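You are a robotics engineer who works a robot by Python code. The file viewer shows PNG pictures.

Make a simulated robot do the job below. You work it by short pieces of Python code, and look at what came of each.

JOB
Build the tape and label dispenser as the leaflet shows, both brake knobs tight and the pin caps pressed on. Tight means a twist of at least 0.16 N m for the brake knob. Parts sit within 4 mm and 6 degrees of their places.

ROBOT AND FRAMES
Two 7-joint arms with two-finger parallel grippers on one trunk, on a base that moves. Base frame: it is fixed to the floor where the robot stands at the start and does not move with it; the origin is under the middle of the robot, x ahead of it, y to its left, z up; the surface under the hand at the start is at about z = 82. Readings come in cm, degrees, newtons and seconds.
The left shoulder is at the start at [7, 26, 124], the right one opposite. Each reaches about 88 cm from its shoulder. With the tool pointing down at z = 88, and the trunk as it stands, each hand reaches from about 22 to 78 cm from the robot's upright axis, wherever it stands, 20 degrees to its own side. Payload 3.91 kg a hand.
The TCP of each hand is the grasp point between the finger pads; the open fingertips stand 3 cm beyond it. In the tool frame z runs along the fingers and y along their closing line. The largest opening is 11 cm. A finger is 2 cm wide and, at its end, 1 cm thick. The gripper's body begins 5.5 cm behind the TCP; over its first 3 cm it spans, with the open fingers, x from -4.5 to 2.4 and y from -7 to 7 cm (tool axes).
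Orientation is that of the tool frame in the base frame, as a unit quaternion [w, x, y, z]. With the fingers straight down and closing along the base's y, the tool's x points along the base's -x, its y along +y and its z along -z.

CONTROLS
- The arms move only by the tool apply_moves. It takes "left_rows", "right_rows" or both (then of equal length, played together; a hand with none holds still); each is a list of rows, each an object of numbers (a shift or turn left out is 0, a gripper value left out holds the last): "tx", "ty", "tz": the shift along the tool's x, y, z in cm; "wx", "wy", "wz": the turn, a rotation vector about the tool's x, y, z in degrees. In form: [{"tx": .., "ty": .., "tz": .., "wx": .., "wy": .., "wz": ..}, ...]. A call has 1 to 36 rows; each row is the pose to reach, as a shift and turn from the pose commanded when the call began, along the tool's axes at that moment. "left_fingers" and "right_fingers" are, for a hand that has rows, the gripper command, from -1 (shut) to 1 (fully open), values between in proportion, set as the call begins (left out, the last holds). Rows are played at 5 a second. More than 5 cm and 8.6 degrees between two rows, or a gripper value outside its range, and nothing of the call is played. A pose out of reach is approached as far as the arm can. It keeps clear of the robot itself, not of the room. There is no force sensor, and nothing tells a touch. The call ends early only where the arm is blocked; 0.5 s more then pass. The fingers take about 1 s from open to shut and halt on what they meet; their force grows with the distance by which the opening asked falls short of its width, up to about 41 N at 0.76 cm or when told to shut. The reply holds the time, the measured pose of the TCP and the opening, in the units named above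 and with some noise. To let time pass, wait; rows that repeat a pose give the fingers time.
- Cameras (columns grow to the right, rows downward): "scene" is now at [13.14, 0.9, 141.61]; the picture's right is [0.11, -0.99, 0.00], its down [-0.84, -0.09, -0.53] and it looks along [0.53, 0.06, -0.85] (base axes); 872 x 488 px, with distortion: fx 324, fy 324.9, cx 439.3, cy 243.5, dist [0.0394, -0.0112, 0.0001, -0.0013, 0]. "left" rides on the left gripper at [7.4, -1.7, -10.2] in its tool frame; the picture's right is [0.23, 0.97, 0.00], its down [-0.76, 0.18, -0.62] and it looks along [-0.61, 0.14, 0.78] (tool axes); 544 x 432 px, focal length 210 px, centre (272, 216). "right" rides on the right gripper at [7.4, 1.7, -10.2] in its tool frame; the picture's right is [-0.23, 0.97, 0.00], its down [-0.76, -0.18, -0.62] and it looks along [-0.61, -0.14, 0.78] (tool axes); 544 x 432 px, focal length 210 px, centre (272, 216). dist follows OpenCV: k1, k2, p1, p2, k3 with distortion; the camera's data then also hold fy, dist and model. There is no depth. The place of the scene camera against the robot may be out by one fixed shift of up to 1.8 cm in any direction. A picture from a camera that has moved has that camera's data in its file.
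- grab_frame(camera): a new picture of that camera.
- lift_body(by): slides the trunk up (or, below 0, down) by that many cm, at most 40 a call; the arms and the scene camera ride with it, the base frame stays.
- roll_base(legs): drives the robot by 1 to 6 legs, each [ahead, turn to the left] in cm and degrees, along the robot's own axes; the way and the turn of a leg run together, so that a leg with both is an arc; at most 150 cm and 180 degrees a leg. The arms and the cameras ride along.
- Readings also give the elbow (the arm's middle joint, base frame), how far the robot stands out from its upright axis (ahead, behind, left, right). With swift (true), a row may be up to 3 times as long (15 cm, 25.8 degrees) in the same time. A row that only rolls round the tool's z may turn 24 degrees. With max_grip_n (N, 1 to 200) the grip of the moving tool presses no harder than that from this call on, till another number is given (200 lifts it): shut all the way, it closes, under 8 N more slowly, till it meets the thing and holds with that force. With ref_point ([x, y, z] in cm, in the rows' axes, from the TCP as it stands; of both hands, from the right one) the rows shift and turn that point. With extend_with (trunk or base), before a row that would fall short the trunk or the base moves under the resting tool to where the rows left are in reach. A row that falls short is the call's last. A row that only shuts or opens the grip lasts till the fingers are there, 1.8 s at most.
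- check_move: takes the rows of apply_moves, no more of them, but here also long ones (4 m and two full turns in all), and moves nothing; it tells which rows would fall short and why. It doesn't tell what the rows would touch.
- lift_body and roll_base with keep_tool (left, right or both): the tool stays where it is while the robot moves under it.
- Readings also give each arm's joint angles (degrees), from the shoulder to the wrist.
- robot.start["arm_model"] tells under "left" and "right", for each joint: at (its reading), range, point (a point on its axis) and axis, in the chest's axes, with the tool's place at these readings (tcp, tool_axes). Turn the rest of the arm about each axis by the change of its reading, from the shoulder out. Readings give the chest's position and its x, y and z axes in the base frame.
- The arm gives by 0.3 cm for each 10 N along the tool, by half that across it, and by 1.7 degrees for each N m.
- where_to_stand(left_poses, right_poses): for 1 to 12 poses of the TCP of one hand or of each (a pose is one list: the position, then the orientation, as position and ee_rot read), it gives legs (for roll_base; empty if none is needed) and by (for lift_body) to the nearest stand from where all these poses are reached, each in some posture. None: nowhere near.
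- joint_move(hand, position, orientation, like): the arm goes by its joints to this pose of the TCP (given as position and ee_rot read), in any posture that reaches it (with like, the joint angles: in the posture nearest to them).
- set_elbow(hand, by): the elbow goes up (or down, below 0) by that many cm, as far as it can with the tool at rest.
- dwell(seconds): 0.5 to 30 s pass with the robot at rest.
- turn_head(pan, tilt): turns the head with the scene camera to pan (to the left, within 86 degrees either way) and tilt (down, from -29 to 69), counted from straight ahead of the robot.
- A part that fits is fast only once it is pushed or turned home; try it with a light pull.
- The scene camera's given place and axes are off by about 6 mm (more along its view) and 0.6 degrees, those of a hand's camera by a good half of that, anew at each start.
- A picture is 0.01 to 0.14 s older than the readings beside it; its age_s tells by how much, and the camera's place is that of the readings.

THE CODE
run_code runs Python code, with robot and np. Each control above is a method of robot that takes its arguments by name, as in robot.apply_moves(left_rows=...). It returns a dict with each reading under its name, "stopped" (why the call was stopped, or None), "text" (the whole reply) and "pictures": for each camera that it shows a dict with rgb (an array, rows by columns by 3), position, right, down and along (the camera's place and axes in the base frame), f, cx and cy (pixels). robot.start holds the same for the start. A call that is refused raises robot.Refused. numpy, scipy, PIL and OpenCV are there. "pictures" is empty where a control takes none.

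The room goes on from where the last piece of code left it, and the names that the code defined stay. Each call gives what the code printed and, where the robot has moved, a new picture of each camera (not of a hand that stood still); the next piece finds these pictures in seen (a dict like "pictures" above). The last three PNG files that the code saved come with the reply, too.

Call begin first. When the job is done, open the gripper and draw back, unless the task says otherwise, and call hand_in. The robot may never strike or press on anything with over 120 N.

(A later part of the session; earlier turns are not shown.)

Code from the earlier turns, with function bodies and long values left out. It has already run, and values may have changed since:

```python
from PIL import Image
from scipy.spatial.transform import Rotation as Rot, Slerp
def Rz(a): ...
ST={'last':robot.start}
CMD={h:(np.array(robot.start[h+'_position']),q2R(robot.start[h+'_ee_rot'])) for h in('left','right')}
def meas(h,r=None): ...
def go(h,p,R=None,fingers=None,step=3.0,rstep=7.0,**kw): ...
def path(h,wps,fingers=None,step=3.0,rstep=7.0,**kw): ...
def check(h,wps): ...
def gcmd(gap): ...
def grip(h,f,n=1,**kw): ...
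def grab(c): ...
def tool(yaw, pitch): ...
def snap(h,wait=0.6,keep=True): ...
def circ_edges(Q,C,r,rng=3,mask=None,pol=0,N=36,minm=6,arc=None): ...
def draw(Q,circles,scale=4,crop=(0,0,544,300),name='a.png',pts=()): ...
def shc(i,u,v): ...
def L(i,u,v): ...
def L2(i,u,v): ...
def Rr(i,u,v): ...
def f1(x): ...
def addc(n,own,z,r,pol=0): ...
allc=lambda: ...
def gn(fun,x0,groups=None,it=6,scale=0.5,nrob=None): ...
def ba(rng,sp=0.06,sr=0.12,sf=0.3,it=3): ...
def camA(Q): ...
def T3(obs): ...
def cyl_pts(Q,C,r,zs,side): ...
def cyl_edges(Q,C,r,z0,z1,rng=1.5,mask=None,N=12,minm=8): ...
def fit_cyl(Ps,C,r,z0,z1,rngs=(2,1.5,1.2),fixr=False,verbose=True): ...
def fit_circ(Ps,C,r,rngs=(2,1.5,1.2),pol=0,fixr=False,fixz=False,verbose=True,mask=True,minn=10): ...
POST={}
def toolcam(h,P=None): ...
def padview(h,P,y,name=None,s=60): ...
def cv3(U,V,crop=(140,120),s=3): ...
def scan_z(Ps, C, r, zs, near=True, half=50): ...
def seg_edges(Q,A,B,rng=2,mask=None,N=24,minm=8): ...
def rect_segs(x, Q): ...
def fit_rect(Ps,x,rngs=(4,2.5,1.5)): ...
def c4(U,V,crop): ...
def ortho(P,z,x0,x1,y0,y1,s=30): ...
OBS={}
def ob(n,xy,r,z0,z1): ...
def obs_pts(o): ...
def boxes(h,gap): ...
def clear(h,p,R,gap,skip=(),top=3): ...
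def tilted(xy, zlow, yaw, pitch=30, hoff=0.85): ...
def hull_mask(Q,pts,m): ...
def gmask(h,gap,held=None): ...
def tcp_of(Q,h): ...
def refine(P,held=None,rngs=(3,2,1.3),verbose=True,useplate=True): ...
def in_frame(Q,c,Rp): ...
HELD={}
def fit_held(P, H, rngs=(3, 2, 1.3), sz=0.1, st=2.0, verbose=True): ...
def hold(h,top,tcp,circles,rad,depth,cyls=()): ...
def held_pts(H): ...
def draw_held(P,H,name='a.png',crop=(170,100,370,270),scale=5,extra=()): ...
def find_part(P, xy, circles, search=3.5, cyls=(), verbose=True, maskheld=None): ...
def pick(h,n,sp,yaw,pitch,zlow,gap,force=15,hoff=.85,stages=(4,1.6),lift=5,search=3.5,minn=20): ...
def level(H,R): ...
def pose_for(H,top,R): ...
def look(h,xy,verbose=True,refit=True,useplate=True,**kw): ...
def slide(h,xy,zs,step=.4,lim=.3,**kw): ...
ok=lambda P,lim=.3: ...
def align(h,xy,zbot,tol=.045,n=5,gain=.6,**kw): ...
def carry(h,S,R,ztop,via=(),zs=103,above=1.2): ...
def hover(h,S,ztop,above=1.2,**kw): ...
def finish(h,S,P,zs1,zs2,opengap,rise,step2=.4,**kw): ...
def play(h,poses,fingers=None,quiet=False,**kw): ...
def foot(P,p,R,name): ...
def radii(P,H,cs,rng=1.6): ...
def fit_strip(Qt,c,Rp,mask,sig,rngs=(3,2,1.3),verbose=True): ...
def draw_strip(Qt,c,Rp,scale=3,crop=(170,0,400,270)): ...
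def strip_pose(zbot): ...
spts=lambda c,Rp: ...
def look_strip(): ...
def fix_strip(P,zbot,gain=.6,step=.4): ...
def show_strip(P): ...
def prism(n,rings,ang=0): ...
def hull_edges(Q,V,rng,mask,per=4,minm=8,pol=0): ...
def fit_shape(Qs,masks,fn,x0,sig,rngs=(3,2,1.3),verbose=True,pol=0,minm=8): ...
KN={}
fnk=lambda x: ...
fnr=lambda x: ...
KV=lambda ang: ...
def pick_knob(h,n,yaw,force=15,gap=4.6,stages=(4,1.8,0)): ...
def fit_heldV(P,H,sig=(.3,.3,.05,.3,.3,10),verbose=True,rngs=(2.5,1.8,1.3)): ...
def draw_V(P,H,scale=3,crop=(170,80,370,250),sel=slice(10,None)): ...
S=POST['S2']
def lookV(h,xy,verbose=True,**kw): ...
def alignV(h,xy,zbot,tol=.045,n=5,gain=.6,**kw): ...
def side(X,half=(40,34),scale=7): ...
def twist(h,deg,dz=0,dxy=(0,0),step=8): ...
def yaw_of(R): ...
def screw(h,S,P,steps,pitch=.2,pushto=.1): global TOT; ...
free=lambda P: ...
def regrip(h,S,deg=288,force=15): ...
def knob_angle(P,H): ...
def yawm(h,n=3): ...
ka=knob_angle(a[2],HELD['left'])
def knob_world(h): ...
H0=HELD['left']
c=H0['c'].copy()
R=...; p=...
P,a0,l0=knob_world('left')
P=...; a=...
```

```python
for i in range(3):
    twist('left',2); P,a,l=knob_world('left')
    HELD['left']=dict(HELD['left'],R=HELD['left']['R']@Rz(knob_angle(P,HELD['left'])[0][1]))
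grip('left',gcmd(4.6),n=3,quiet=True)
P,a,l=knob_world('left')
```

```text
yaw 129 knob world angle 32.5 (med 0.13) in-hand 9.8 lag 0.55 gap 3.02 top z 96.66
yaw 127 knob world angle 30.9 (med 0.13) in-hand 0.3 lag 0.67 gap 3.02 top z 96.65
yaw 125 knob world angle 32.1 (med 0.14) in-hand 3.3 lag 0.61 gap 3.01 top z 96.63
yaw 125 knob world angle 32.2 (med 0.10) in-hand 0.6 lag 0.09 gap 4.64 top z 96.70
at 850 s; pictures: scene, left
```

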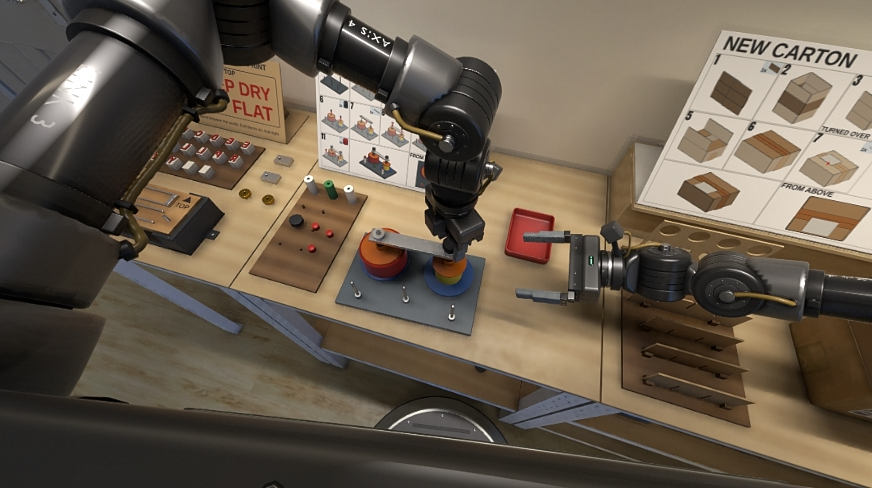

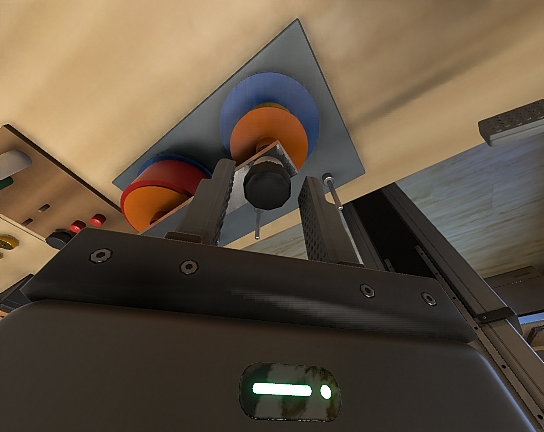

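```python
def rd(h,n=4):
    qs=[];ys=[]
    for i in range(n):
        r=robot.dwell(seconds=.5); ST['last']=r; qs.append(r[h+'_joint angles']); ys.append(Rot.from_matrix(meas(h)[1]@CMD[h][1].T).as_rotvec(degrees=True)[2])
    P=snap(h,keep=False); p,R=refine(P,held_pts(HELD[h]),verbose=False)
    print('q',np.mean(qs,0).round(2).tolist(),'ee lag %.2f+-%.2f'%(np.mean(ys),np.std(ys)),'img lag %.2f'%Rot.from_matrix(R@P['cmd'][1].T).as_rotvec(degrees=True)[2])
    return P
print(ST['last']['text'][:1200])
rd('left')
grip('left',-1,n=2,max_grip_n=25,quiet=True); rd('left')
for i in range(3):
    twist('left',3); rd('left'); P,a,l=knob_world('left')
grip('left',gcmd(4.6),n=3,quiet=True); rd('left'); P,a,l=knob_world('left')
```

```text
clock: 850.4
left_position: [44.78, 1.99, 98.3]
left_ee_rot: [-0.001, 0.888, -0.461, 0.0]
left_finger_gap: 4.64
left_joint angles: [100.8, -0.4, -115.9, 103.1, -62.6, 4.7, -42.7]
left_elbow: [44.27, 22.98, 135.34]
right_position: [42.96, -14.0, 95.11]
right_ee_rot: [-0.385, 0.611, 0.53, 0.444]
right_finger_gap: 10.98
right_joint angles: [64.4, 54.2, -111.6, 110.9, 4.5, 17.1, -128.2]
right_elbow: [28.71, -55.03, 118.12]
trunk travel left (down, up): [-80.8, 13.2]
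robot x, y, heading: [0.02, -0.16, 0.1]
stands out: [52.8, 28.4, 32.6, 62.8]
chest position: [0.07, -0.09, 129.78]
chest axes: [[1.0, 0.0001, -0.0002], [-0.0001, 1.0, 0.0002], [0.0002, -0.0002, 1.0]]
head pan, tilt: [6.1, 58.0]
q [100.8, -0.4, -115.9, 103.1, -62.6, 4.7, -42.7] ee lag 0.13+-0.00 img lag 0.08
q [100.8, -0.5, -115.9, 103.1, -62.7, 4.6, -42.6] ee lag 0.23+-0.00 img lag 0.14
q [100.9, -0.2, -116.1, 103.4, -62.15, 4.6, -45.28] ee lag 0.56+-0.05 img lag 0.46
yaw 122 knob world angle 31.1 (med 0.11) in-hand 2.1 lag 0.44 gap 3.01 top z 96.66
q [101.1, -0.4, -116.4, 103.1, -61.9, 5.0, -48.42] ee lag 0.33+-0.00 img lag 0.28
yaw 119 knob world angle 31.4 (med 0.10) in-hand 5.7 lag 0.26 gap 3.01 top z 96.69
q [101.2, -0.5, -116.6, 103.22, -61.6, 4.93, -51.0] ee lag 0.61+-0.08 img lag 0.53
yaw 116 knob world angle 30.9 (med 0.09) in-hand 7.9 lag 0.51 gap 3.01 top z 96.75
q [101.2, -0.52, -116.7, 103.3, -61.5, 4.9, -51.5] ee lag 0.15+-0.00 img lag 0.03
yaw 116 knob world angle 31.6 (med 0.13) in-hand 9.1 lag 0.03 gap 4.64 top z 96.73
at 873 s; pictures: scene, left
```

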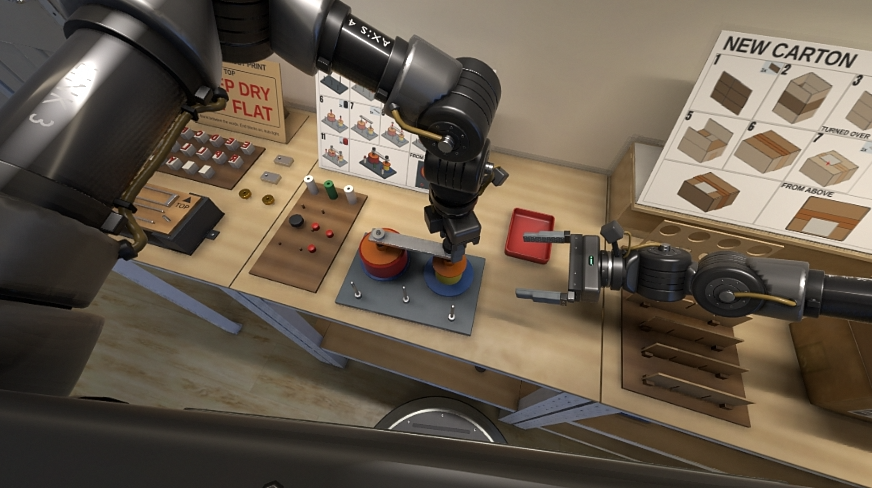

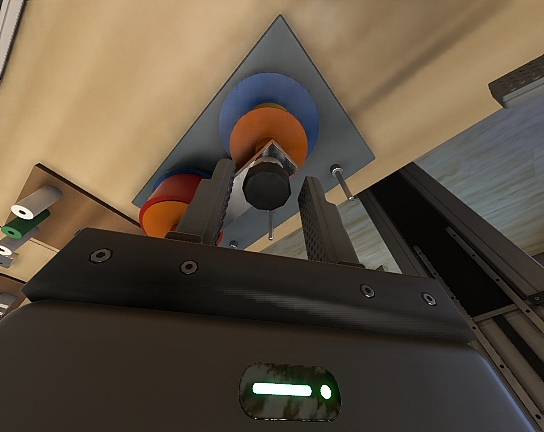

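```python
p0,R0=CMD['left']
go('left',p0+[0,0,1.5],step=.5,quiet=True); go('left',p0+[0,0,7],step=2,quiet=True)
ob('knob2',POST['S2'][:2],1.62,94.6,96.75)
HELD['left']=None
print(list(OBS.keys())); print(KN)
for y in (119.35,83.35,155.35):
    print(y,clear('left',np.r_[KN['k1'][:2],86.66],tool(y,0),4.6,skip=['k1'],top=3))
```

```text
['wr1', 'wr2', 'g', 'k1', 'r1', 'r2', 'r3', 'peg0', 'peg1', 'peg2', 'peg3', 'peg4', 'peg5', 'S1', 'S2', 'P1', 'P1c', 'P2', 'P2c', 'P3', 'P3c', 'c2', 'c1', 'b1', 'b1h', 'b2', 'b2h', 'leaf0', 'leaf1', 'leaf2', 'leaf3', 'leaf4', 'leaf5', 'leaf6', 'leaf7', 'leaf8', 'leaf9', 'leaf10', 'leaf11', 'leaf12', 'leaf13', 'leaf14', 'leaf15', 'leaf16', 'leaf17', 'leaf18', 'leaf19', 'leaf20', 'leaf21', 'leaf22', 'leaf23', 'leaf24', 'leaf25', 'leaf26', 'Y', 'rack0', 'rack1', 'rack2', 'rack3', 'rack4', 'rack5', 'rack6', 'rack7', 'rack8', 'rack9', 'rack10', 'rack11', 'rack12', 'rack13', 'rack14', 'rack15', 'rack16', 'rack17', 'rack18', 'rack19', 'rack20', 'rack21', 'rack22', 'rack23', 'rack24', 'rack25', 'rack26', 'rack27', 'rack28', 'rack29', 'Rd', 'oS', 'oSh', 'oL', 'oLh', 's2', 's1', 'strip0', 'strip1', 'strip2', 'strip3', 'strip4', 'strip5', 'strip6', 'strip7', 'strip8', 'strip9', 'strip10', 'strip11', 'strip12', 'strip13', 'w2', 'w1', 'knob2']
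{'k1': array([54.72, 39.14, 11.35,  1.59, 84.81, 83.63]), 'k2': array([42.49, 42.95, 21.16,  1.59, 84.78, 83.62])}
119.35 [(1.18, 'peg0', 'tip'), (1.49, 'peg3', 'tip'), (1.75, 'peg5', 'tip')]
83.35 [(1.05, 'peg0', 'tip'), (1.49, 'peg5', 'tip'), (2.52, 'peg2', 'tip')]
155.35 [(0.35, 'r1', 'tip'), (0.77, 'peg3', 'tip'), (0.88, 'peg5', 'tip')]
at 875 s; pictures: scene, left
```

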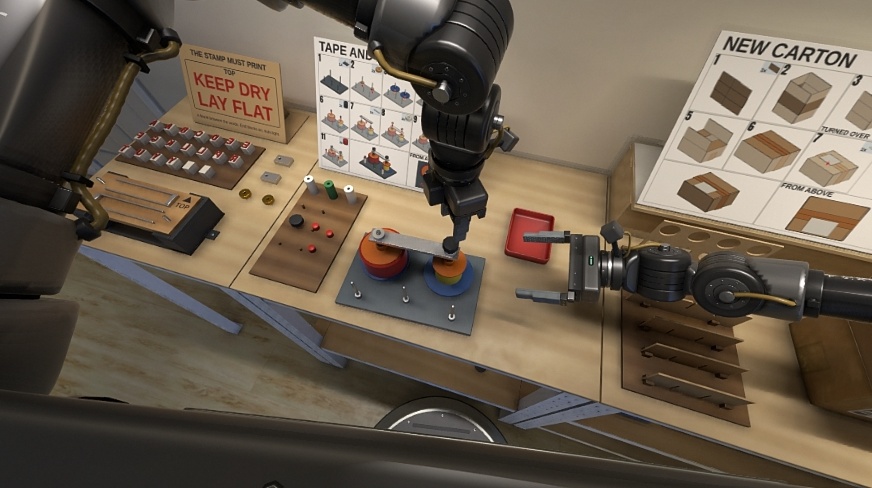

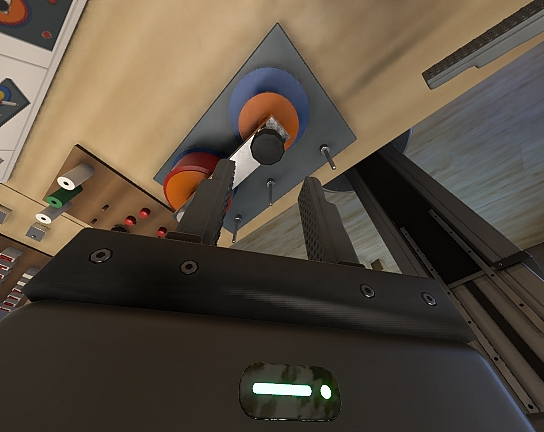

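```python
R=tool(119.35,0)
wps=[(np.r_[KN['k1'][:2],104],R),(np.r_[KN['k1'][:2],95],R)]
print(check('left',wps))
path('left',wps,step=3)
P=pick_knob('left','k1',119.35)
```

```text
every row is in reach
{'stopped': None, 'text': 'every row is in reach', 'every row is in reach': '', 'pictures': {}}
left pos [54.74 39.23 94.79] err [ 0.02  0.09 -0.21] roterr [-0.16 -0.04 -0.12] gap 4.64 t 878.5
[54.738, 39.136, 10.796] views 1 n 56 med 0.09
  off [ 0.06  0.09 -0.06]
[54.727, 39.148, 10.35] views 1 n 63 med 0.12
  off [-0.    0.06 -0.03]
[54.74, 39.114, 10.846] views 1 n 68 med 0.15
  off [ 0.    0.11 -0.09]
left pos [54.72 39.23 86.68] err [-0.01  0.14 -0.01] roterr [-0.16 -0.04 -0.18] gap 3.04 t 885.4
[-0.013, 0.021, -0.045, -0.021, -0.02, -0.284] views 1 n 48 med 0.16
gap 3.04 [0.04 0.01 1.85] [-179.82   -0.07  -71.34]
at 888 s; pictures: scene, left, a.png
```

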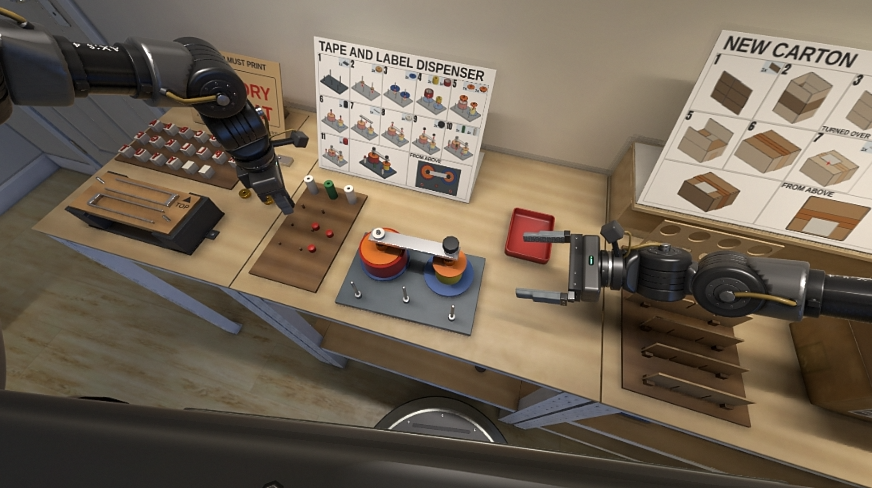

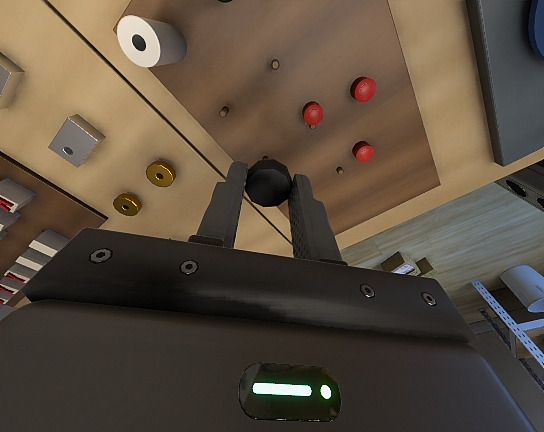

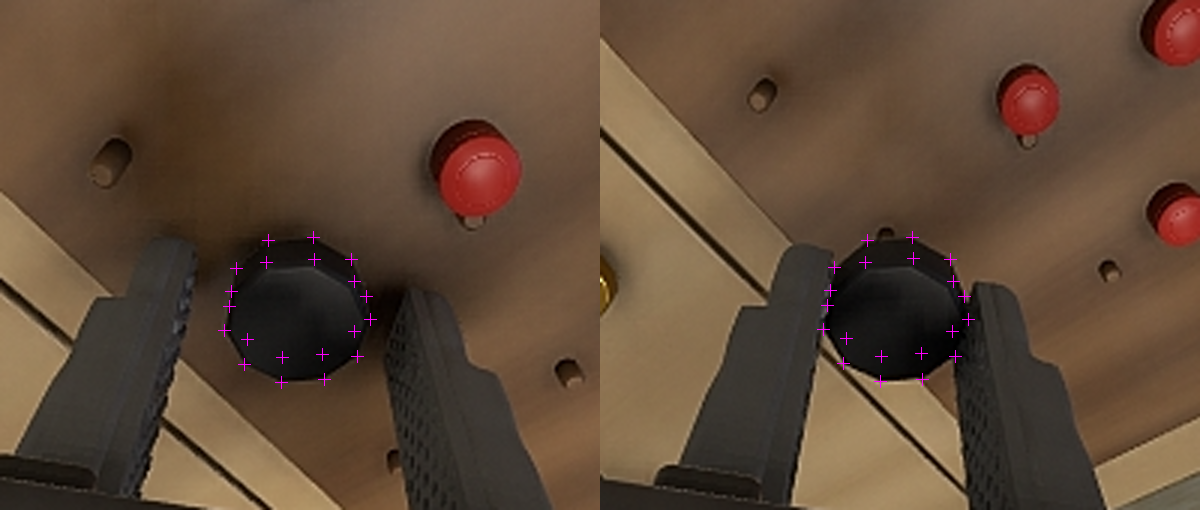

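```python
S=np.array(POST['S1']); print(S)
via=[(np.array([52,30]),tool(200,0)),(np.array([49,22]),tool(270,0))]
R=tool(325,0)
p,Rr=pose_for(HELD['left'],[S[0],S[1],95.4+1+2],R)
print(check('left',[(np.r_[CMD['left'][0][:2],104],CMD['left'][1])]+[(np.r_[v[0],104],v[1]) for v in via]+[(np.r_[p[:2],104],Rr),(p,Rr)])['text'])
carry('left',S,R,95.4,via,zs=104,above=1.0)
P=lookV('left',S)
Image.fromarray(side(S+[0,0,.5])).save('a.png'); Image.fromarray(grab('right')['rgb']).save('b.png')
```

```text
[46.75 16.25 95.4 ]
left hand would fall short: row 4, 5 (row 4: joint 3, 7 at its end (1 is at the shoulder); short by 0.6 cm and 36.0 degrees; another posture of the arm reaches the last pose; with extend_with the robot looks for a place from which the rows are in reach)
left hand would fall short: row 4, 5 (row 4: joint 3, 7 at its end (1 is at the shoulder); short by 0.6 cm and 36.0 degrees; another posture of the arm reaches the last pose; with extend_with the robot looks for a place from which the rows are in reach)
left pos [ 46.72  16.16 100.13] err [-0.07 -0.06 -0.12] roterr [ 0.15 -0.12 -0.17] gap 3.04 t 896.2
[101.9, 21.7, -114.8, 112.9, -67.3, 2.6, 144.1]
  bot z 96.34 xy [0.096, 0.001] tilt [-0.02 -0.2 ] slip [-0.01  0.01 -0.04  1.15] med 0.13 tcp-cmd [ 0.09 -0.01 -0.06] yawlag 0.12 gap 3.04
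at 897 s; pictures: scene, left, a.png, b.png
```

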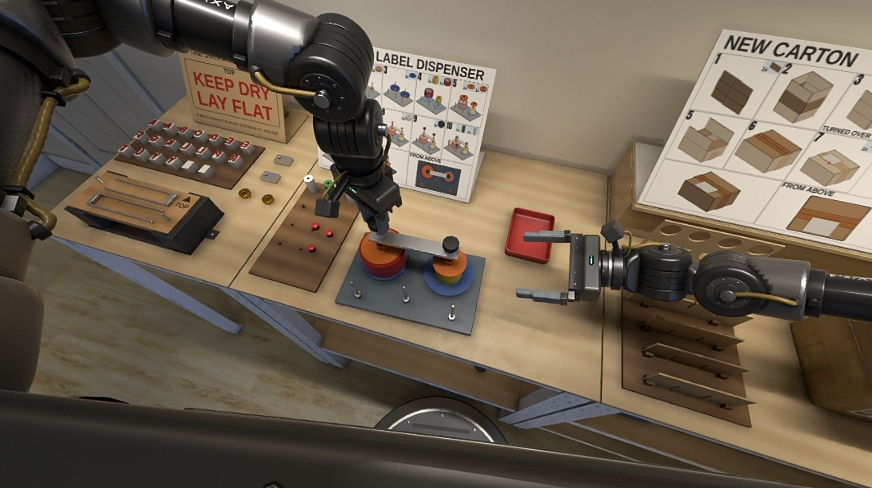

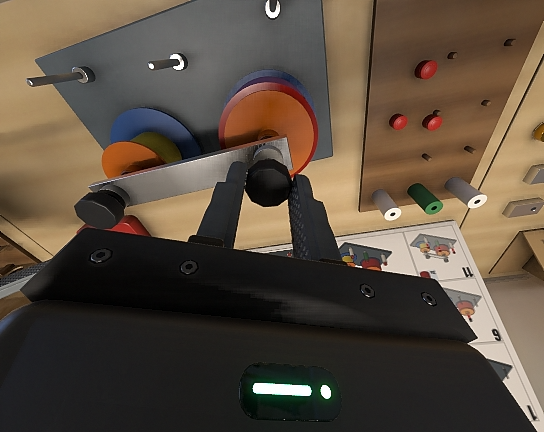

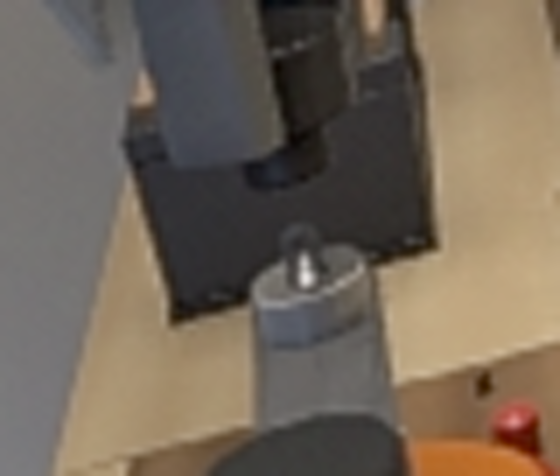

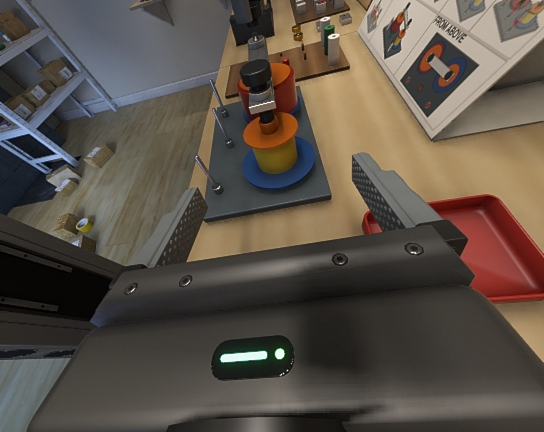

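```python
P=alignV('left',S,95.75)
ims=[side(S+[0,0,.5],scale=4)]
for i in range(7):
    e=S[:2]-P['bot'][:2]
    go('left',CMD['left'][0]+np.r_[np.clip(e*.5,-.03,.03),-.2],step=.2,quiet=True); P=lookV('left',S); ims.append(side(S+[0,0,.5],scale=4))
    if (P['tcp'][0]-P['cmd'][0])[2]>.12 or abs(P['slip'][2])>.15: break
Image.fromarray(np.hstack(ims[-5:])).save('a.png')
```

```text
bot z 96.36 xy [0.087, -0.006] tilt [-0.04 -0.21] slip [-0.    0.01 -0.04  1.2 ] med 0.13 tcp-cmd [ 0.08 -0.02 -0.04] yawlag 0.12 gap 3.04
  bot z 95.79 xy [0.053, 0.043] tilt [-0.08 -0.21] slip [-0.01  0.01 -0.04  0.89] med 0.13 tcp-cmd [ 0.1   0.03 -0.  ] yawlag 0.12 gap 3.04
  bot z 95.79 xy [0.051, 0.041] tilt [-0.08 -0.21] slip [-0.01  0.01 -0.04  0.96] med 0.15 tcp-cmd [0.13 0.05 0.02] yawlag 0.12 gap 3.04
  bot z 95.76 xy [-0.037, 0.017] tilt [-0.09 -0.21] slip [-0.01  0.01 -0.04  1.11] med 0.14 tcp-cmd [0.07 0.05 0.02] yawlag 0.13 gap 3.04
  bot z 95.53 xy [-0.004, 0.007] tilt [-0.1  -0.18] slip [-0.01  0.01 -0.04  1.11] med 0.15 tcp-cmd [ 0.09  0.05 -0.02] yawlag 0.11 gap 3.04
  bot z 95.32 xy [-0.013, 0.007] tilt [-0.1  -0.18] slip [ 0.    0.   -0.04  1.58] med 0.16 tcp-cmd [ 0.07  0.05 -0.03] yawlag 0.11 gap 3.04
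  bot z 95.32 xy [-0.014, 0.0] tilt [-0.16 -0.21] slip [ 0.   -0.   -0.04  1.72] med 0.17 tcp-cmd [0.06 0.05 0.17] yawlag 0.11 gap 3.04
at 905 s; pictures: scene, left, a.png
```

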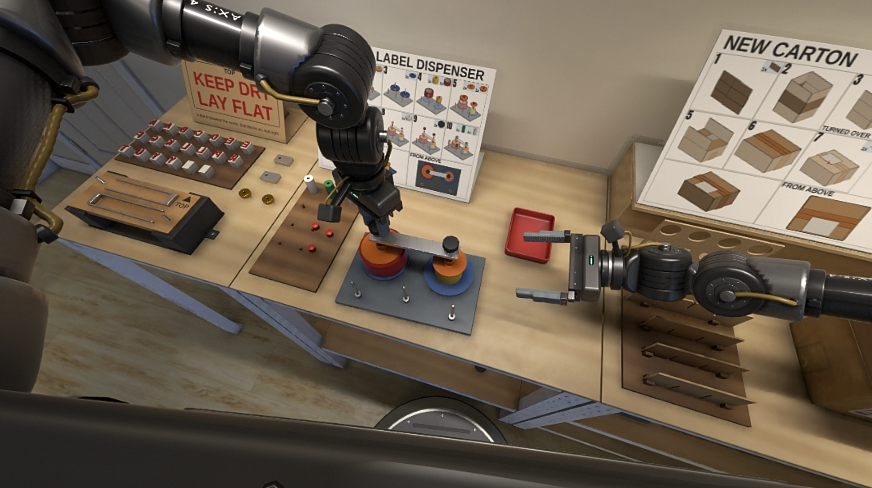

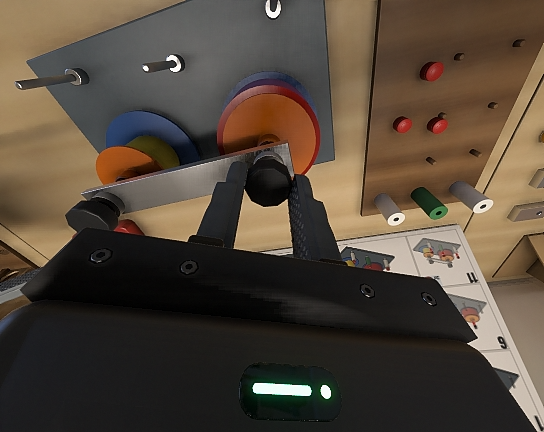

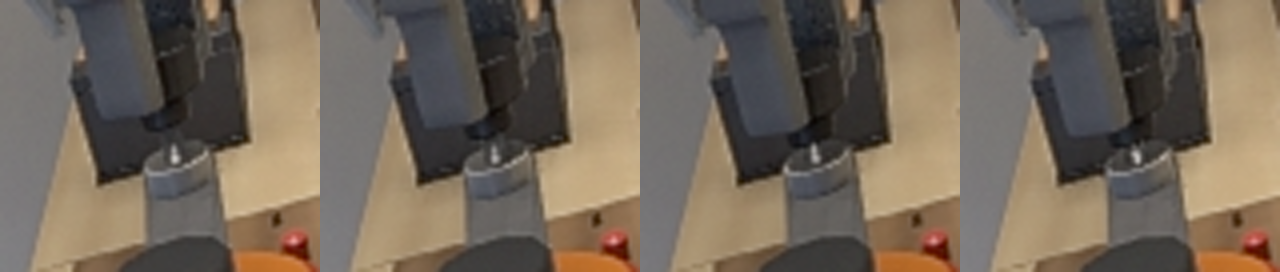

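```python
TOT=0
P=screw('left',S,P,[24,48,72,72,72],pitch=.15,pushto=.12); print(P['q'])
```

```text
24 yaw 301  bot z 95.32 xy [0.0, 0.003] tilt [-0.2  -0.14] slip [ 0.    0.   -0.04  1.54] med 0.18 tcp-cmd [0.07 0.06 0.15] yawlag 0.02 gap 3.04
72 yaw 253  bot z 95.24 xy [0.0, -0.007] tilt [-0.24 -0.04] slip [-0.01  0.01 -0.04  0.91] med 0.14 tcp-cmd [0.07 0.05 0.08] yawlag -0.09 gap 3.04
144 yaw 181  bot z 95.26 xy [0.003, -0.009] tilt [-0.26  0.  ] slip [ 0.02 -0.04 -0.01  2.14] med 0.19 tcp-cmd [0.07 0.05 0.15] yawlag 0.00 gap 3.04
216 yaw 109  bot z 95.23 xy [-0.002, -0.014] tilt [-0.35  0.23] slip [ 0.01 -0.01 -0.02  2.27] med 0.12 tcp-cmd [0.06 0.06 0.13] yawlag 0.08 gap 3.04
288 yaw 37  bot z 95.20 xy [-0.003, 0.017] tilt [-0.14  0.14] slip [ 0.01 -0.02 -0.01 -0.28] med 0.13 tcp-cmd [0.07 0.08 0.12] yawlag -0.08 gap 3.04
[107.5, 18.0, -127.4, 113.4, -54.4, 3.5, -142.2]
at 917 s; pictures: scene, left, a.png
```

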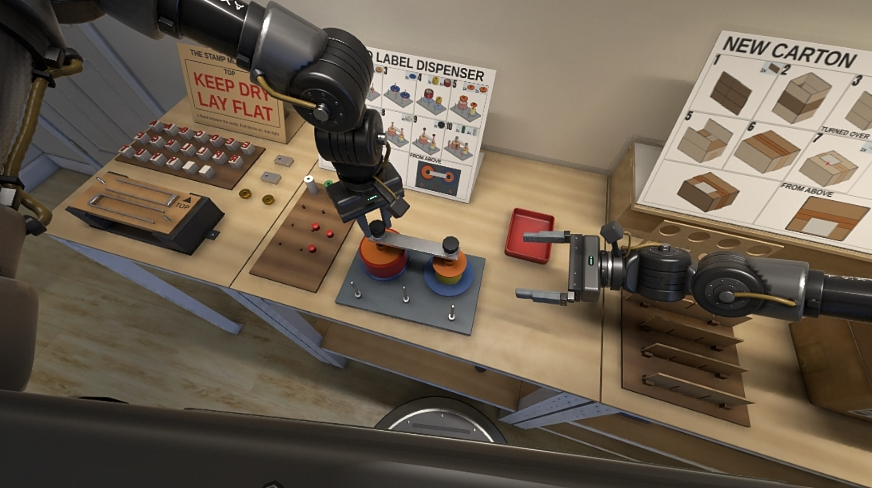

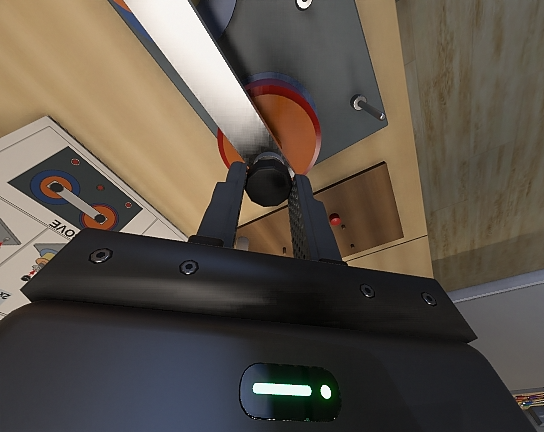

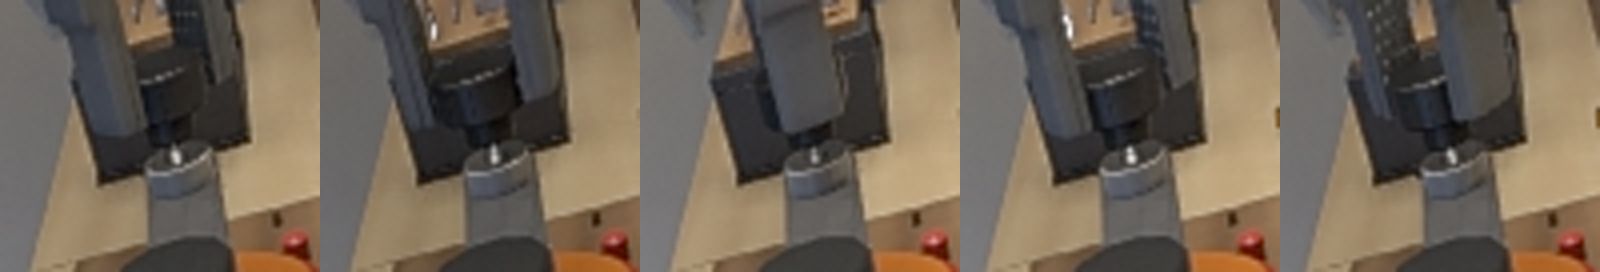

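```python
p0=CMD['left'][0].copy(); z0=P['bot'][2]
go('left',p0+[0,0,.36],step=.12,quiet=True); P=lookV('left',S); z1=P['bot'][2]
go('left',p0+[0,0,.08],step=.12,quiet=True); P=lookV('left',S); print(z0,z1)
```

```text
bot z 95.23 xy [-0.008, -0.022] tilt [-0.07  0.12] slip [ 0.01 -0.03 -0.01  0.15] med 0.14 tcp-cmd [ 0.07  0.04 -0.21] yawlag -0.08 gap 3.04
  bot z 95.23 xy [-0.012, -0.025] tilt [-0.13  0.08] slip [ 0.01 -0.03 -0.01  0.07] med 0.16 tcp-cmd [0.06 0.03 0.07] yawlag -0.06 gap 3.04
95.19597821711876 95.22654480477325
at 920 s; pictures: scene
```

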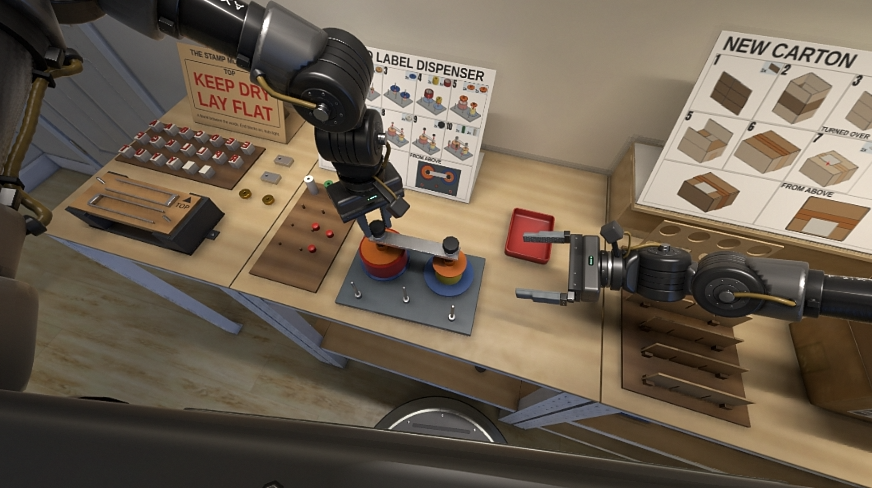

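```python
for k in range(2):
    P=regrip('left',S,288,15)
    P=screw('left',S,P,[72,72,72,72],pitch=.15,pushto=.03)
    if not free(P) or P['H']['med']>.3: break
print(P['q'])
```

```text
regrip: axis err [-0.03 -0.01]
in hand [0.03 0.01 1.8 ] 1.0 med 0.15
  bot z 95.16 xy [0.006, -0.006] tilt [-0.03 -0.1 ] slip [-0.01  0.02 -0.02 -0.09] med 0.11 tcp-cmd [ 0.07 -0.01 -0.05] yawlag -0.03 gap 3.08
360 yaw 253  bot z 95.12 xy [0.012, -0.007] tilt [0.06 0.12] slip [-0.01  0.02 -0.02  0.18] med 0.11 tcp-cmd [ 0.08  0.   -0.01] yawlag -0.18 gap 3.08
432 yaw 181  bot z 95.11 xy [0.004, -0.024] tilt [-0.04  0.03] slip [ 0.01 -0.01  0.    0.23] med 0.11 tcp-cmd [ 0.07 -0.02  0.03] yawlag -0.07 gap 3.08
504 yaw 109  bot z 95.07 xy [-0.003, -0.007] tilt [-0.01 -0.09] slip [0.   0.   0.   0.73] med 0.10 tcp-cmd [ 0.07 -0.02  0.03] yawlag -0.13 gap 3.08
576 yaw 37  bot z 95.08 xy [-0.017, -0.02] tilt [0.1 0.2] slip [ 0.01 -0.01  0.01 -1.28] med 0.12 tcp-cmd [ 0.06 -0.02  0.07] yawlag -0.00 gap 3.08
regrip: axis err [-0.03 -0.1 ]
regrip: axis err [0.05 0.03]
in hand [0.04 0.01 1.76] -1.0 med 0.12
  bot z 95.05 xy [0.005, -0.007] tilt [-0.1  -0.04] slip [-0.    0.01 -0.01  0.02] med 0.12 tcp-cmd [ 0.09  0.01 -0.  ] yawlag -0.21 gap 3.04
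648 yaw 253  bot z 95.01 xy [0.005, 0.011] tilt [-0.05  0.32] slip [-0.01  0.01 -0.02  0.93] med 0.14 tcp-cmd [0.09 0.05 0.01] yawlag -0.23 gap 3.04
720 yaw 181  bot z 95.00 xy [-0.001, -0.005] tilt [-0.29  0.16] slip [ 0.01 -0.02  0.01  0.35] med 0.13 tcp-cmd [0.07 0.03 0.04] yawlag -0.22 gap 3.04
792 yaw 109  bot z 94.97 xy [-0.021, -0.002] tilt [-0.16  0.19] slip [ 0.01 -0.    0.01  0.32] med 0.10 tcp-cmd [0.06 0.03 0.03] yawlag -0.06 gap 3.04
864 yaw 37  bot z 94.94 xy [0.003, 0.008] tilt [0.22 0.19] slip [ 0.01 -0.01  0.01 -0.24] med 0.10 tcp-cmd [0.1  0.04 0.02] yawlag 0.10 gap 3.04
[106.2, 18.6, -126.1, 112.9, -55.7, 3.4, -142.7]
at 961 s; pictures: scene, left, a.png
```

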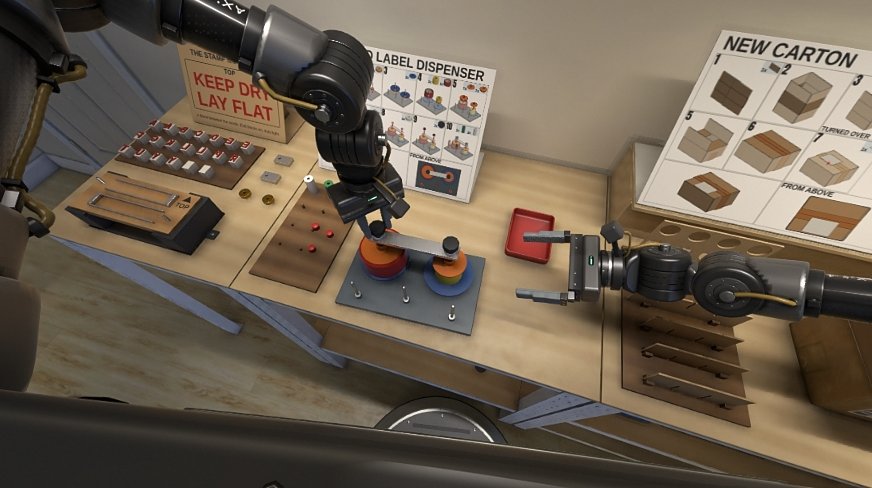

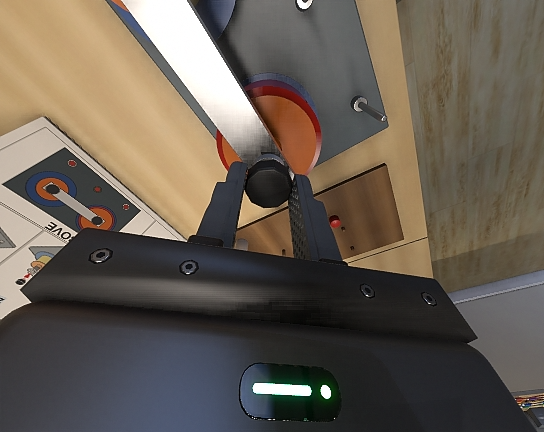

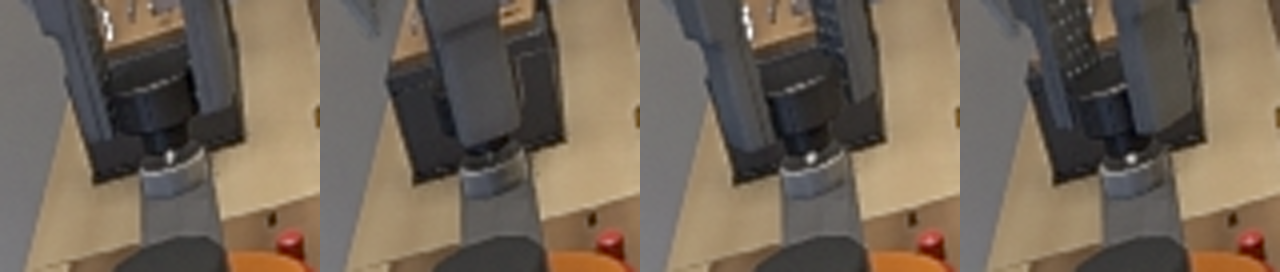

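```python
P=regrip('left',S,288,15)
P=screw('left',S,P,[48]*6,pitch=.15,pushto=.03)
if free(P) and P['H']['med']<.3:
    P=regrip('left',S,288,15)
    for i in range(12):
        P=screw('left',S,P,[24],pitch=.15,pushto=.03)
        ka=knob_angle(P,HELD['left'])[0]
        if abs(ka[1])>4 or not free(P): print('slip',ka[:2]); break
print(P['q'])
```

```text
regrip: axis err [ 0.   -0.05]
in hand [0.02 0.01 1.67] 0.6 med 0.14
  bot z 94.95 xy [0.01, -0.001] tilt [-0.15  0.04] slip [-0.01  0.01 -0.01  0.14] med 0.14 tcp-cmd [ 0.06 -0.   -0.05] yawlag -0.10 gap 3.07
912 yaw 277  bot z 94.94 xy [0.002, -0.007] tilt [-0.04  0.21] slip [-0.    0.01 -0.    0.35] med 0.10 tcp-cmd [0.06 0.   0.01] yawlag -0.00 gap 3.07
960 yaw 229  bot z 94.89 xy [0.006, -0.013] tilt [0.1  0.48] slip [-0.01  0.01 -0.   -0.2 ] med 0.12 tcp-cmd [ 0.07  0.01 -0.01] yawlag 0.04 gap 3.07
1008 yaw 181  bot z 94.88 xy [0.002, 0.016] tilt [0.04 0.37] slip [-0.01 -0.01  0.02  0.11] med 0.15 tcp-cmd [0.07 0.03 0.02] yawlag 0.13 gap 3.07
1056 yaw 133  bot z 94.87 xy [-0.001, -0.012] tilt [0.12 0.22] slip [ 0.01  0.01  0.03 -1.19] med 0.17 tcp-cmd [ 0.07 -0.01  0.04] yawlag -0.18 gap 3.07
1104 yaw 85  bot z 94.89 xy [-0.011, 0.001] tilt [0.17 0.24] slip [0.   0.   0.01 0.92] med 0.17 tcp-cmd [0.06 0.   0.07] yawlag -0.12 gap 3.07
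1152 yaw 37  bot z 94.87 xy [-0.014, -0.011] tilt [0.17 0.33] slip [0.   0.   0.01 0.66] med 0.10 tcp-cmd [ 0.06 -0.    0.05] yawlag -0.33 gap 3.07
regrip: axis err [-0.06 -0.04]
regrip: axis err [ 0.03 -0.03]
in hand [0.01 0.01 1.6 ] 0.6 med 0.15
  bot z 94.83 xy [-0.002, 0.006] tilt [-0.13 -0.19] slip [ 0.01 -0.    0.    0.32] med 0.17 tcp-cmd [ 0.08 -0.   -0.06] yawlag 0.12 gap 3.08
1176 yaw 301  bot z 94.83 xy [0.012, -0.013] tilt [-0.21 -0.02] slip [ 0.    0.01 -0.01  0.56] med 0.14 tcp-cmd [ 0.08 -0.01  0.01] yawlag 0.03 gap 3.08
1200 yaw 277  bot z 94.82 xy [-0.006, -0.025] tilt [-0.29  0.18] slip [-0.01  0.02 -0.01  0.33] med 0.09 tcp-cmd [ 0.07 -0.01  0.02] yawlag 0.12 gap 3.08
1224 yaw 253  bot z 94.81 xy [0.004, -0.03] tilt [-0.24  0.05] slip [-0.01  0.02 -0.01  0.13] med 0.11 tcp-cmd [ 0.08 -0.04  0.02] yawlag -0.21 gap 3.08
1248 yaw 229  bot z 94.80 xy [0.011, -0.04] tilt [-0.13  0.18] slip [-0.01  0.01 -0.01 -0.39] med 0.10 tcp-cmd [ 0.09 -0.05  0.02] yawlag -0.13 gap 3.08
1272 yaw 205  bot z 94.76 xy [0.014, -0.018] tilt [-0.01  0.31] slip [-0.    0.01 -0.    0.36] med 0.11 tcp-cmd [ 0.11 -0.04 -0.  ] yawlag 0.02 gap 3.08
1296 yaw 181  bot z 94.79 xy [0.002, -0.028] tilt [-0.21  0.22] slip [-0.01 -0.    0.01  0.51] med 0.16 tcp-cmd [ 0.09 -0.06  0.06] yawlag -0.08 gap 3.08
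1320 yaw 157  bot z 94.75 xy [-0.013, -0.007] tilt [-0.22  0.38] slip [ 0.   -0.    0.02  0.54] med 0.19 tcp-cmd [ 0.07 -0.04  0.01] yawlag -0.13 gap 3.08
1344 yaw 133  bot z 94.75 xy [-0.006, -0.001] tilt [-0.06  0.21] slip [0.03 0.   0.04 0.76] med 0.28 tcp-cmd [ 0.09 -0.05  0.03] yawlag -0.15 gap 3.08
1368 yaw 109  bot z 94.74 xy [-0.008, 0.003] tilt [-0.07  0.35] slip [0.   0.01 0.01 0.26] med 0.07 tcp-cmd [ 0.08 -0.03  0.04] yawlag -0.11 gap 3.08
1392 yaw 85  bot z 94.74 xy [-0.012, 0.01] tilt [0.07 0.13] slip [0.   0.01 0.01 0.97] med 0.23 tcp-cmd [ 0.08 -0.04  0.04] yawlag -0.10 gap 3.08
1416 yaw 61  bot z 94.74 xy [-0.026, 0.029] tilt [0.16 0.37] slip [-0.    0.01  0.01  1.02] med 0.12 tcp-cmd [ 0.07 -0.    0.04] yawlag -0.06 gap 3.08
1440 yaw 37  bot z 94.70 xy [0.131, 0.125] tilt [-0.15  0.12] slip [ 0.05 -0.16  0.01  8.66] med 0.09 tcp-cmd [0.2  0.09 0.01] yawlag 0.03 gap 3.07
RESISTS
slip (np.float64(0.24510765120553749), np.float64(9.691078574144644))
[107.3, 17.4, -129.2, 112.8, -52.6, 3.1, -142.3]
at 1013 s; pictures: scene, left, a.png
```

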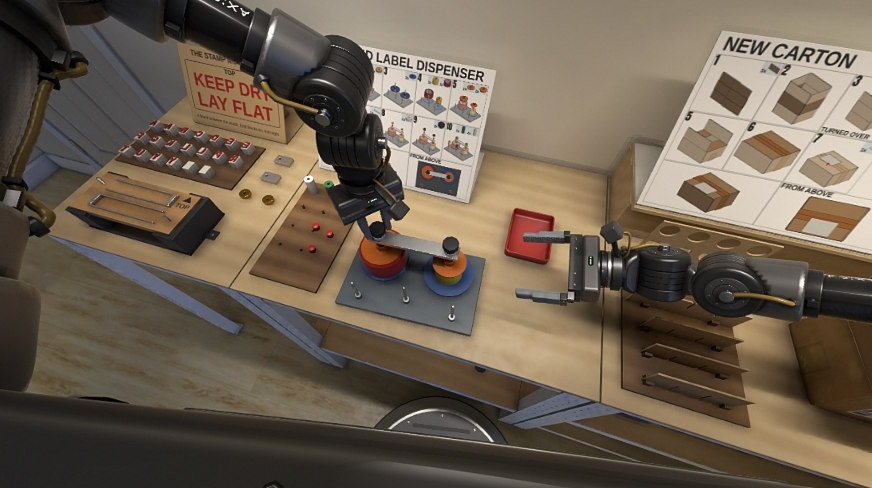

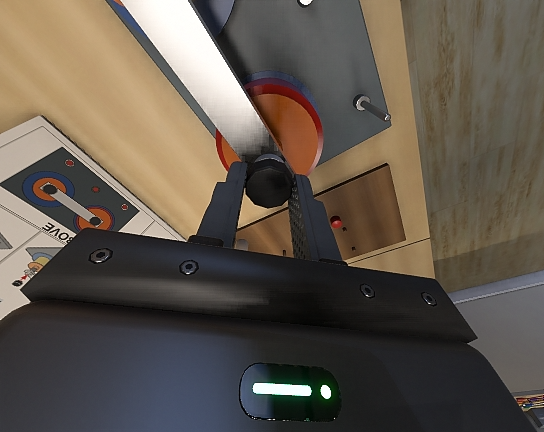

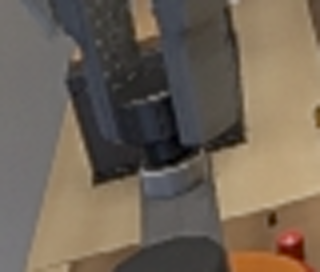

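```python
HELD['left']=dict(HELD['left'],R=HELD['left']['R']@Rz(9))
rd('left',2); grip('left',gcmd(4.6),n=3,quiet=True); P=rd('left',2); refine(P,held_pts(HELD['left'])); knob_world('left')
H0=HELD['left']; c=H0['c'].copy(); c[:2]=0; HELD['left']=dict(H0,c=c)
twist('left',-(144+9),step=16)
HELD['left']=dict(HELD['left'],R=HELD['left']['R']@Rz(-9))
for k in range(3):
    P=snap('left',keep=False); p,R=refine(P,held_pts(HELD['left']),verbose=False); e=S[:2]-(p+R@c)[:2]; print('axis err',e)
    if np.linalg.norm(e)<.05: break
    go('left',CMD['left'][0]+np.r_[e*.8,0],quiet=True)
grip('left',-1,n=2,max_grip_n=25,quiet=True)
P,a0,l0=knob_world('left')
for i in range(7):
    twist('left',3); P,a,l=knob_world('left')
    if l-l0>1.2: break
rd('left',2); grip('left',gcmd(4.6),n=3,quiet=True); P=rd('left',2); refine(P,held_pts(HELD['left'])); knob_world('left')
Image.fromarray(side(S+[0,0,.5])).save('a.png')
```

```text
q [107.3, 17.4, -129.2, 112.9, -52.6, 3.1, -142.3] ee lag 0.09+-0.00 img lag -0.01
q [107.3, 17.4, -129.2, 112.9, -52.6, 3.0, -142.2] ee lag 0.09+-0.00 img lag 0.07
refine med 0.09 {'oL': 13, 'P1': 30, 'pl0': 14, 'pl1': 15, 'pl2': 11} tcp-cmd [0.12, 0.082, -0.023] rot [-0.1  -0.16  0.07] dv [ 0.05  0.03 -0.01 -0.03  0.03  0.08]
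yaw 37 knob world angle 11.1 (med 0.14) in-hand 0.5 lag 0.07 gap 4.57 top z 96.62
axis err [-0.06 -0.1 ]
axis err [ 0.05 -0.05]
axis err [-0.    0.06]
yaw 190 knob world angle 12.5 (med 0.16) in-hand 2.1 lag -0.05 gap 3.03 top z 96.73
yaw 187 knob world angle 9.9 (med 0.16) in-hand 1.9 lag 0.46 gap 3.03 top z 96.75
yaw 184 knob world angle 7.2 (med 0.13) in-hand 2.1 lag 0.51 gap 3.03 top z 96.76
yaw 181 knob world angle 3.2 (med 0.13) in-hand 1.4 lag 0.22 gap 3.03 top z 96.76
yaw 178 knob world angle 0.9 (med 0.11) in-hand 1.6 lag 0.80 gap 3.03 top z 96.74
yaw 175 knob world angle 1.3 (med 0.17) in-hand 5.4 lag 0.44 gap 3.01 top z 96.72
yaw 172 knob world angle 35.8 (med 0.17) in-hand 6.6 lag 0.68 gap 3.05 top z 96.78
yaw 169 knob world angle 35.2 (med 0.20) in-hand 8.8 lag 0.95 gap 3.05 top z 96.83
q [100.0, 21.4, -117.5, 112.0, -64.3, -0.2, -11.7] ee lag 0.90+-0.00 img lag 0.92
q [100.0, 21.4, -117.6, 112.1, -64.2, -0.2, -12.7] ee lag -0.14+-0.00 img lag -0.06
refine med 0.16 {'b2': 12, 'oS': 14, 'oL': 17, 'P1': 32, 'P3': 32, 'pl0': 30, 'pl1': 20, 'pl2': 9, 'pl3': 12} tcp-cmd [0.052, 0.139, -0.067] rot [-0.29 -0.05 -0.06] dv [-0.02  0.07 -0.01  0.05  0.01  0.04]
yaw 169 knob world angle 2.2 (med 0.21) in-hand 12.8 lag -0.06 gap 4.64 top z 96.70
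at 1039 s; pictures: scene, left, a.png
```

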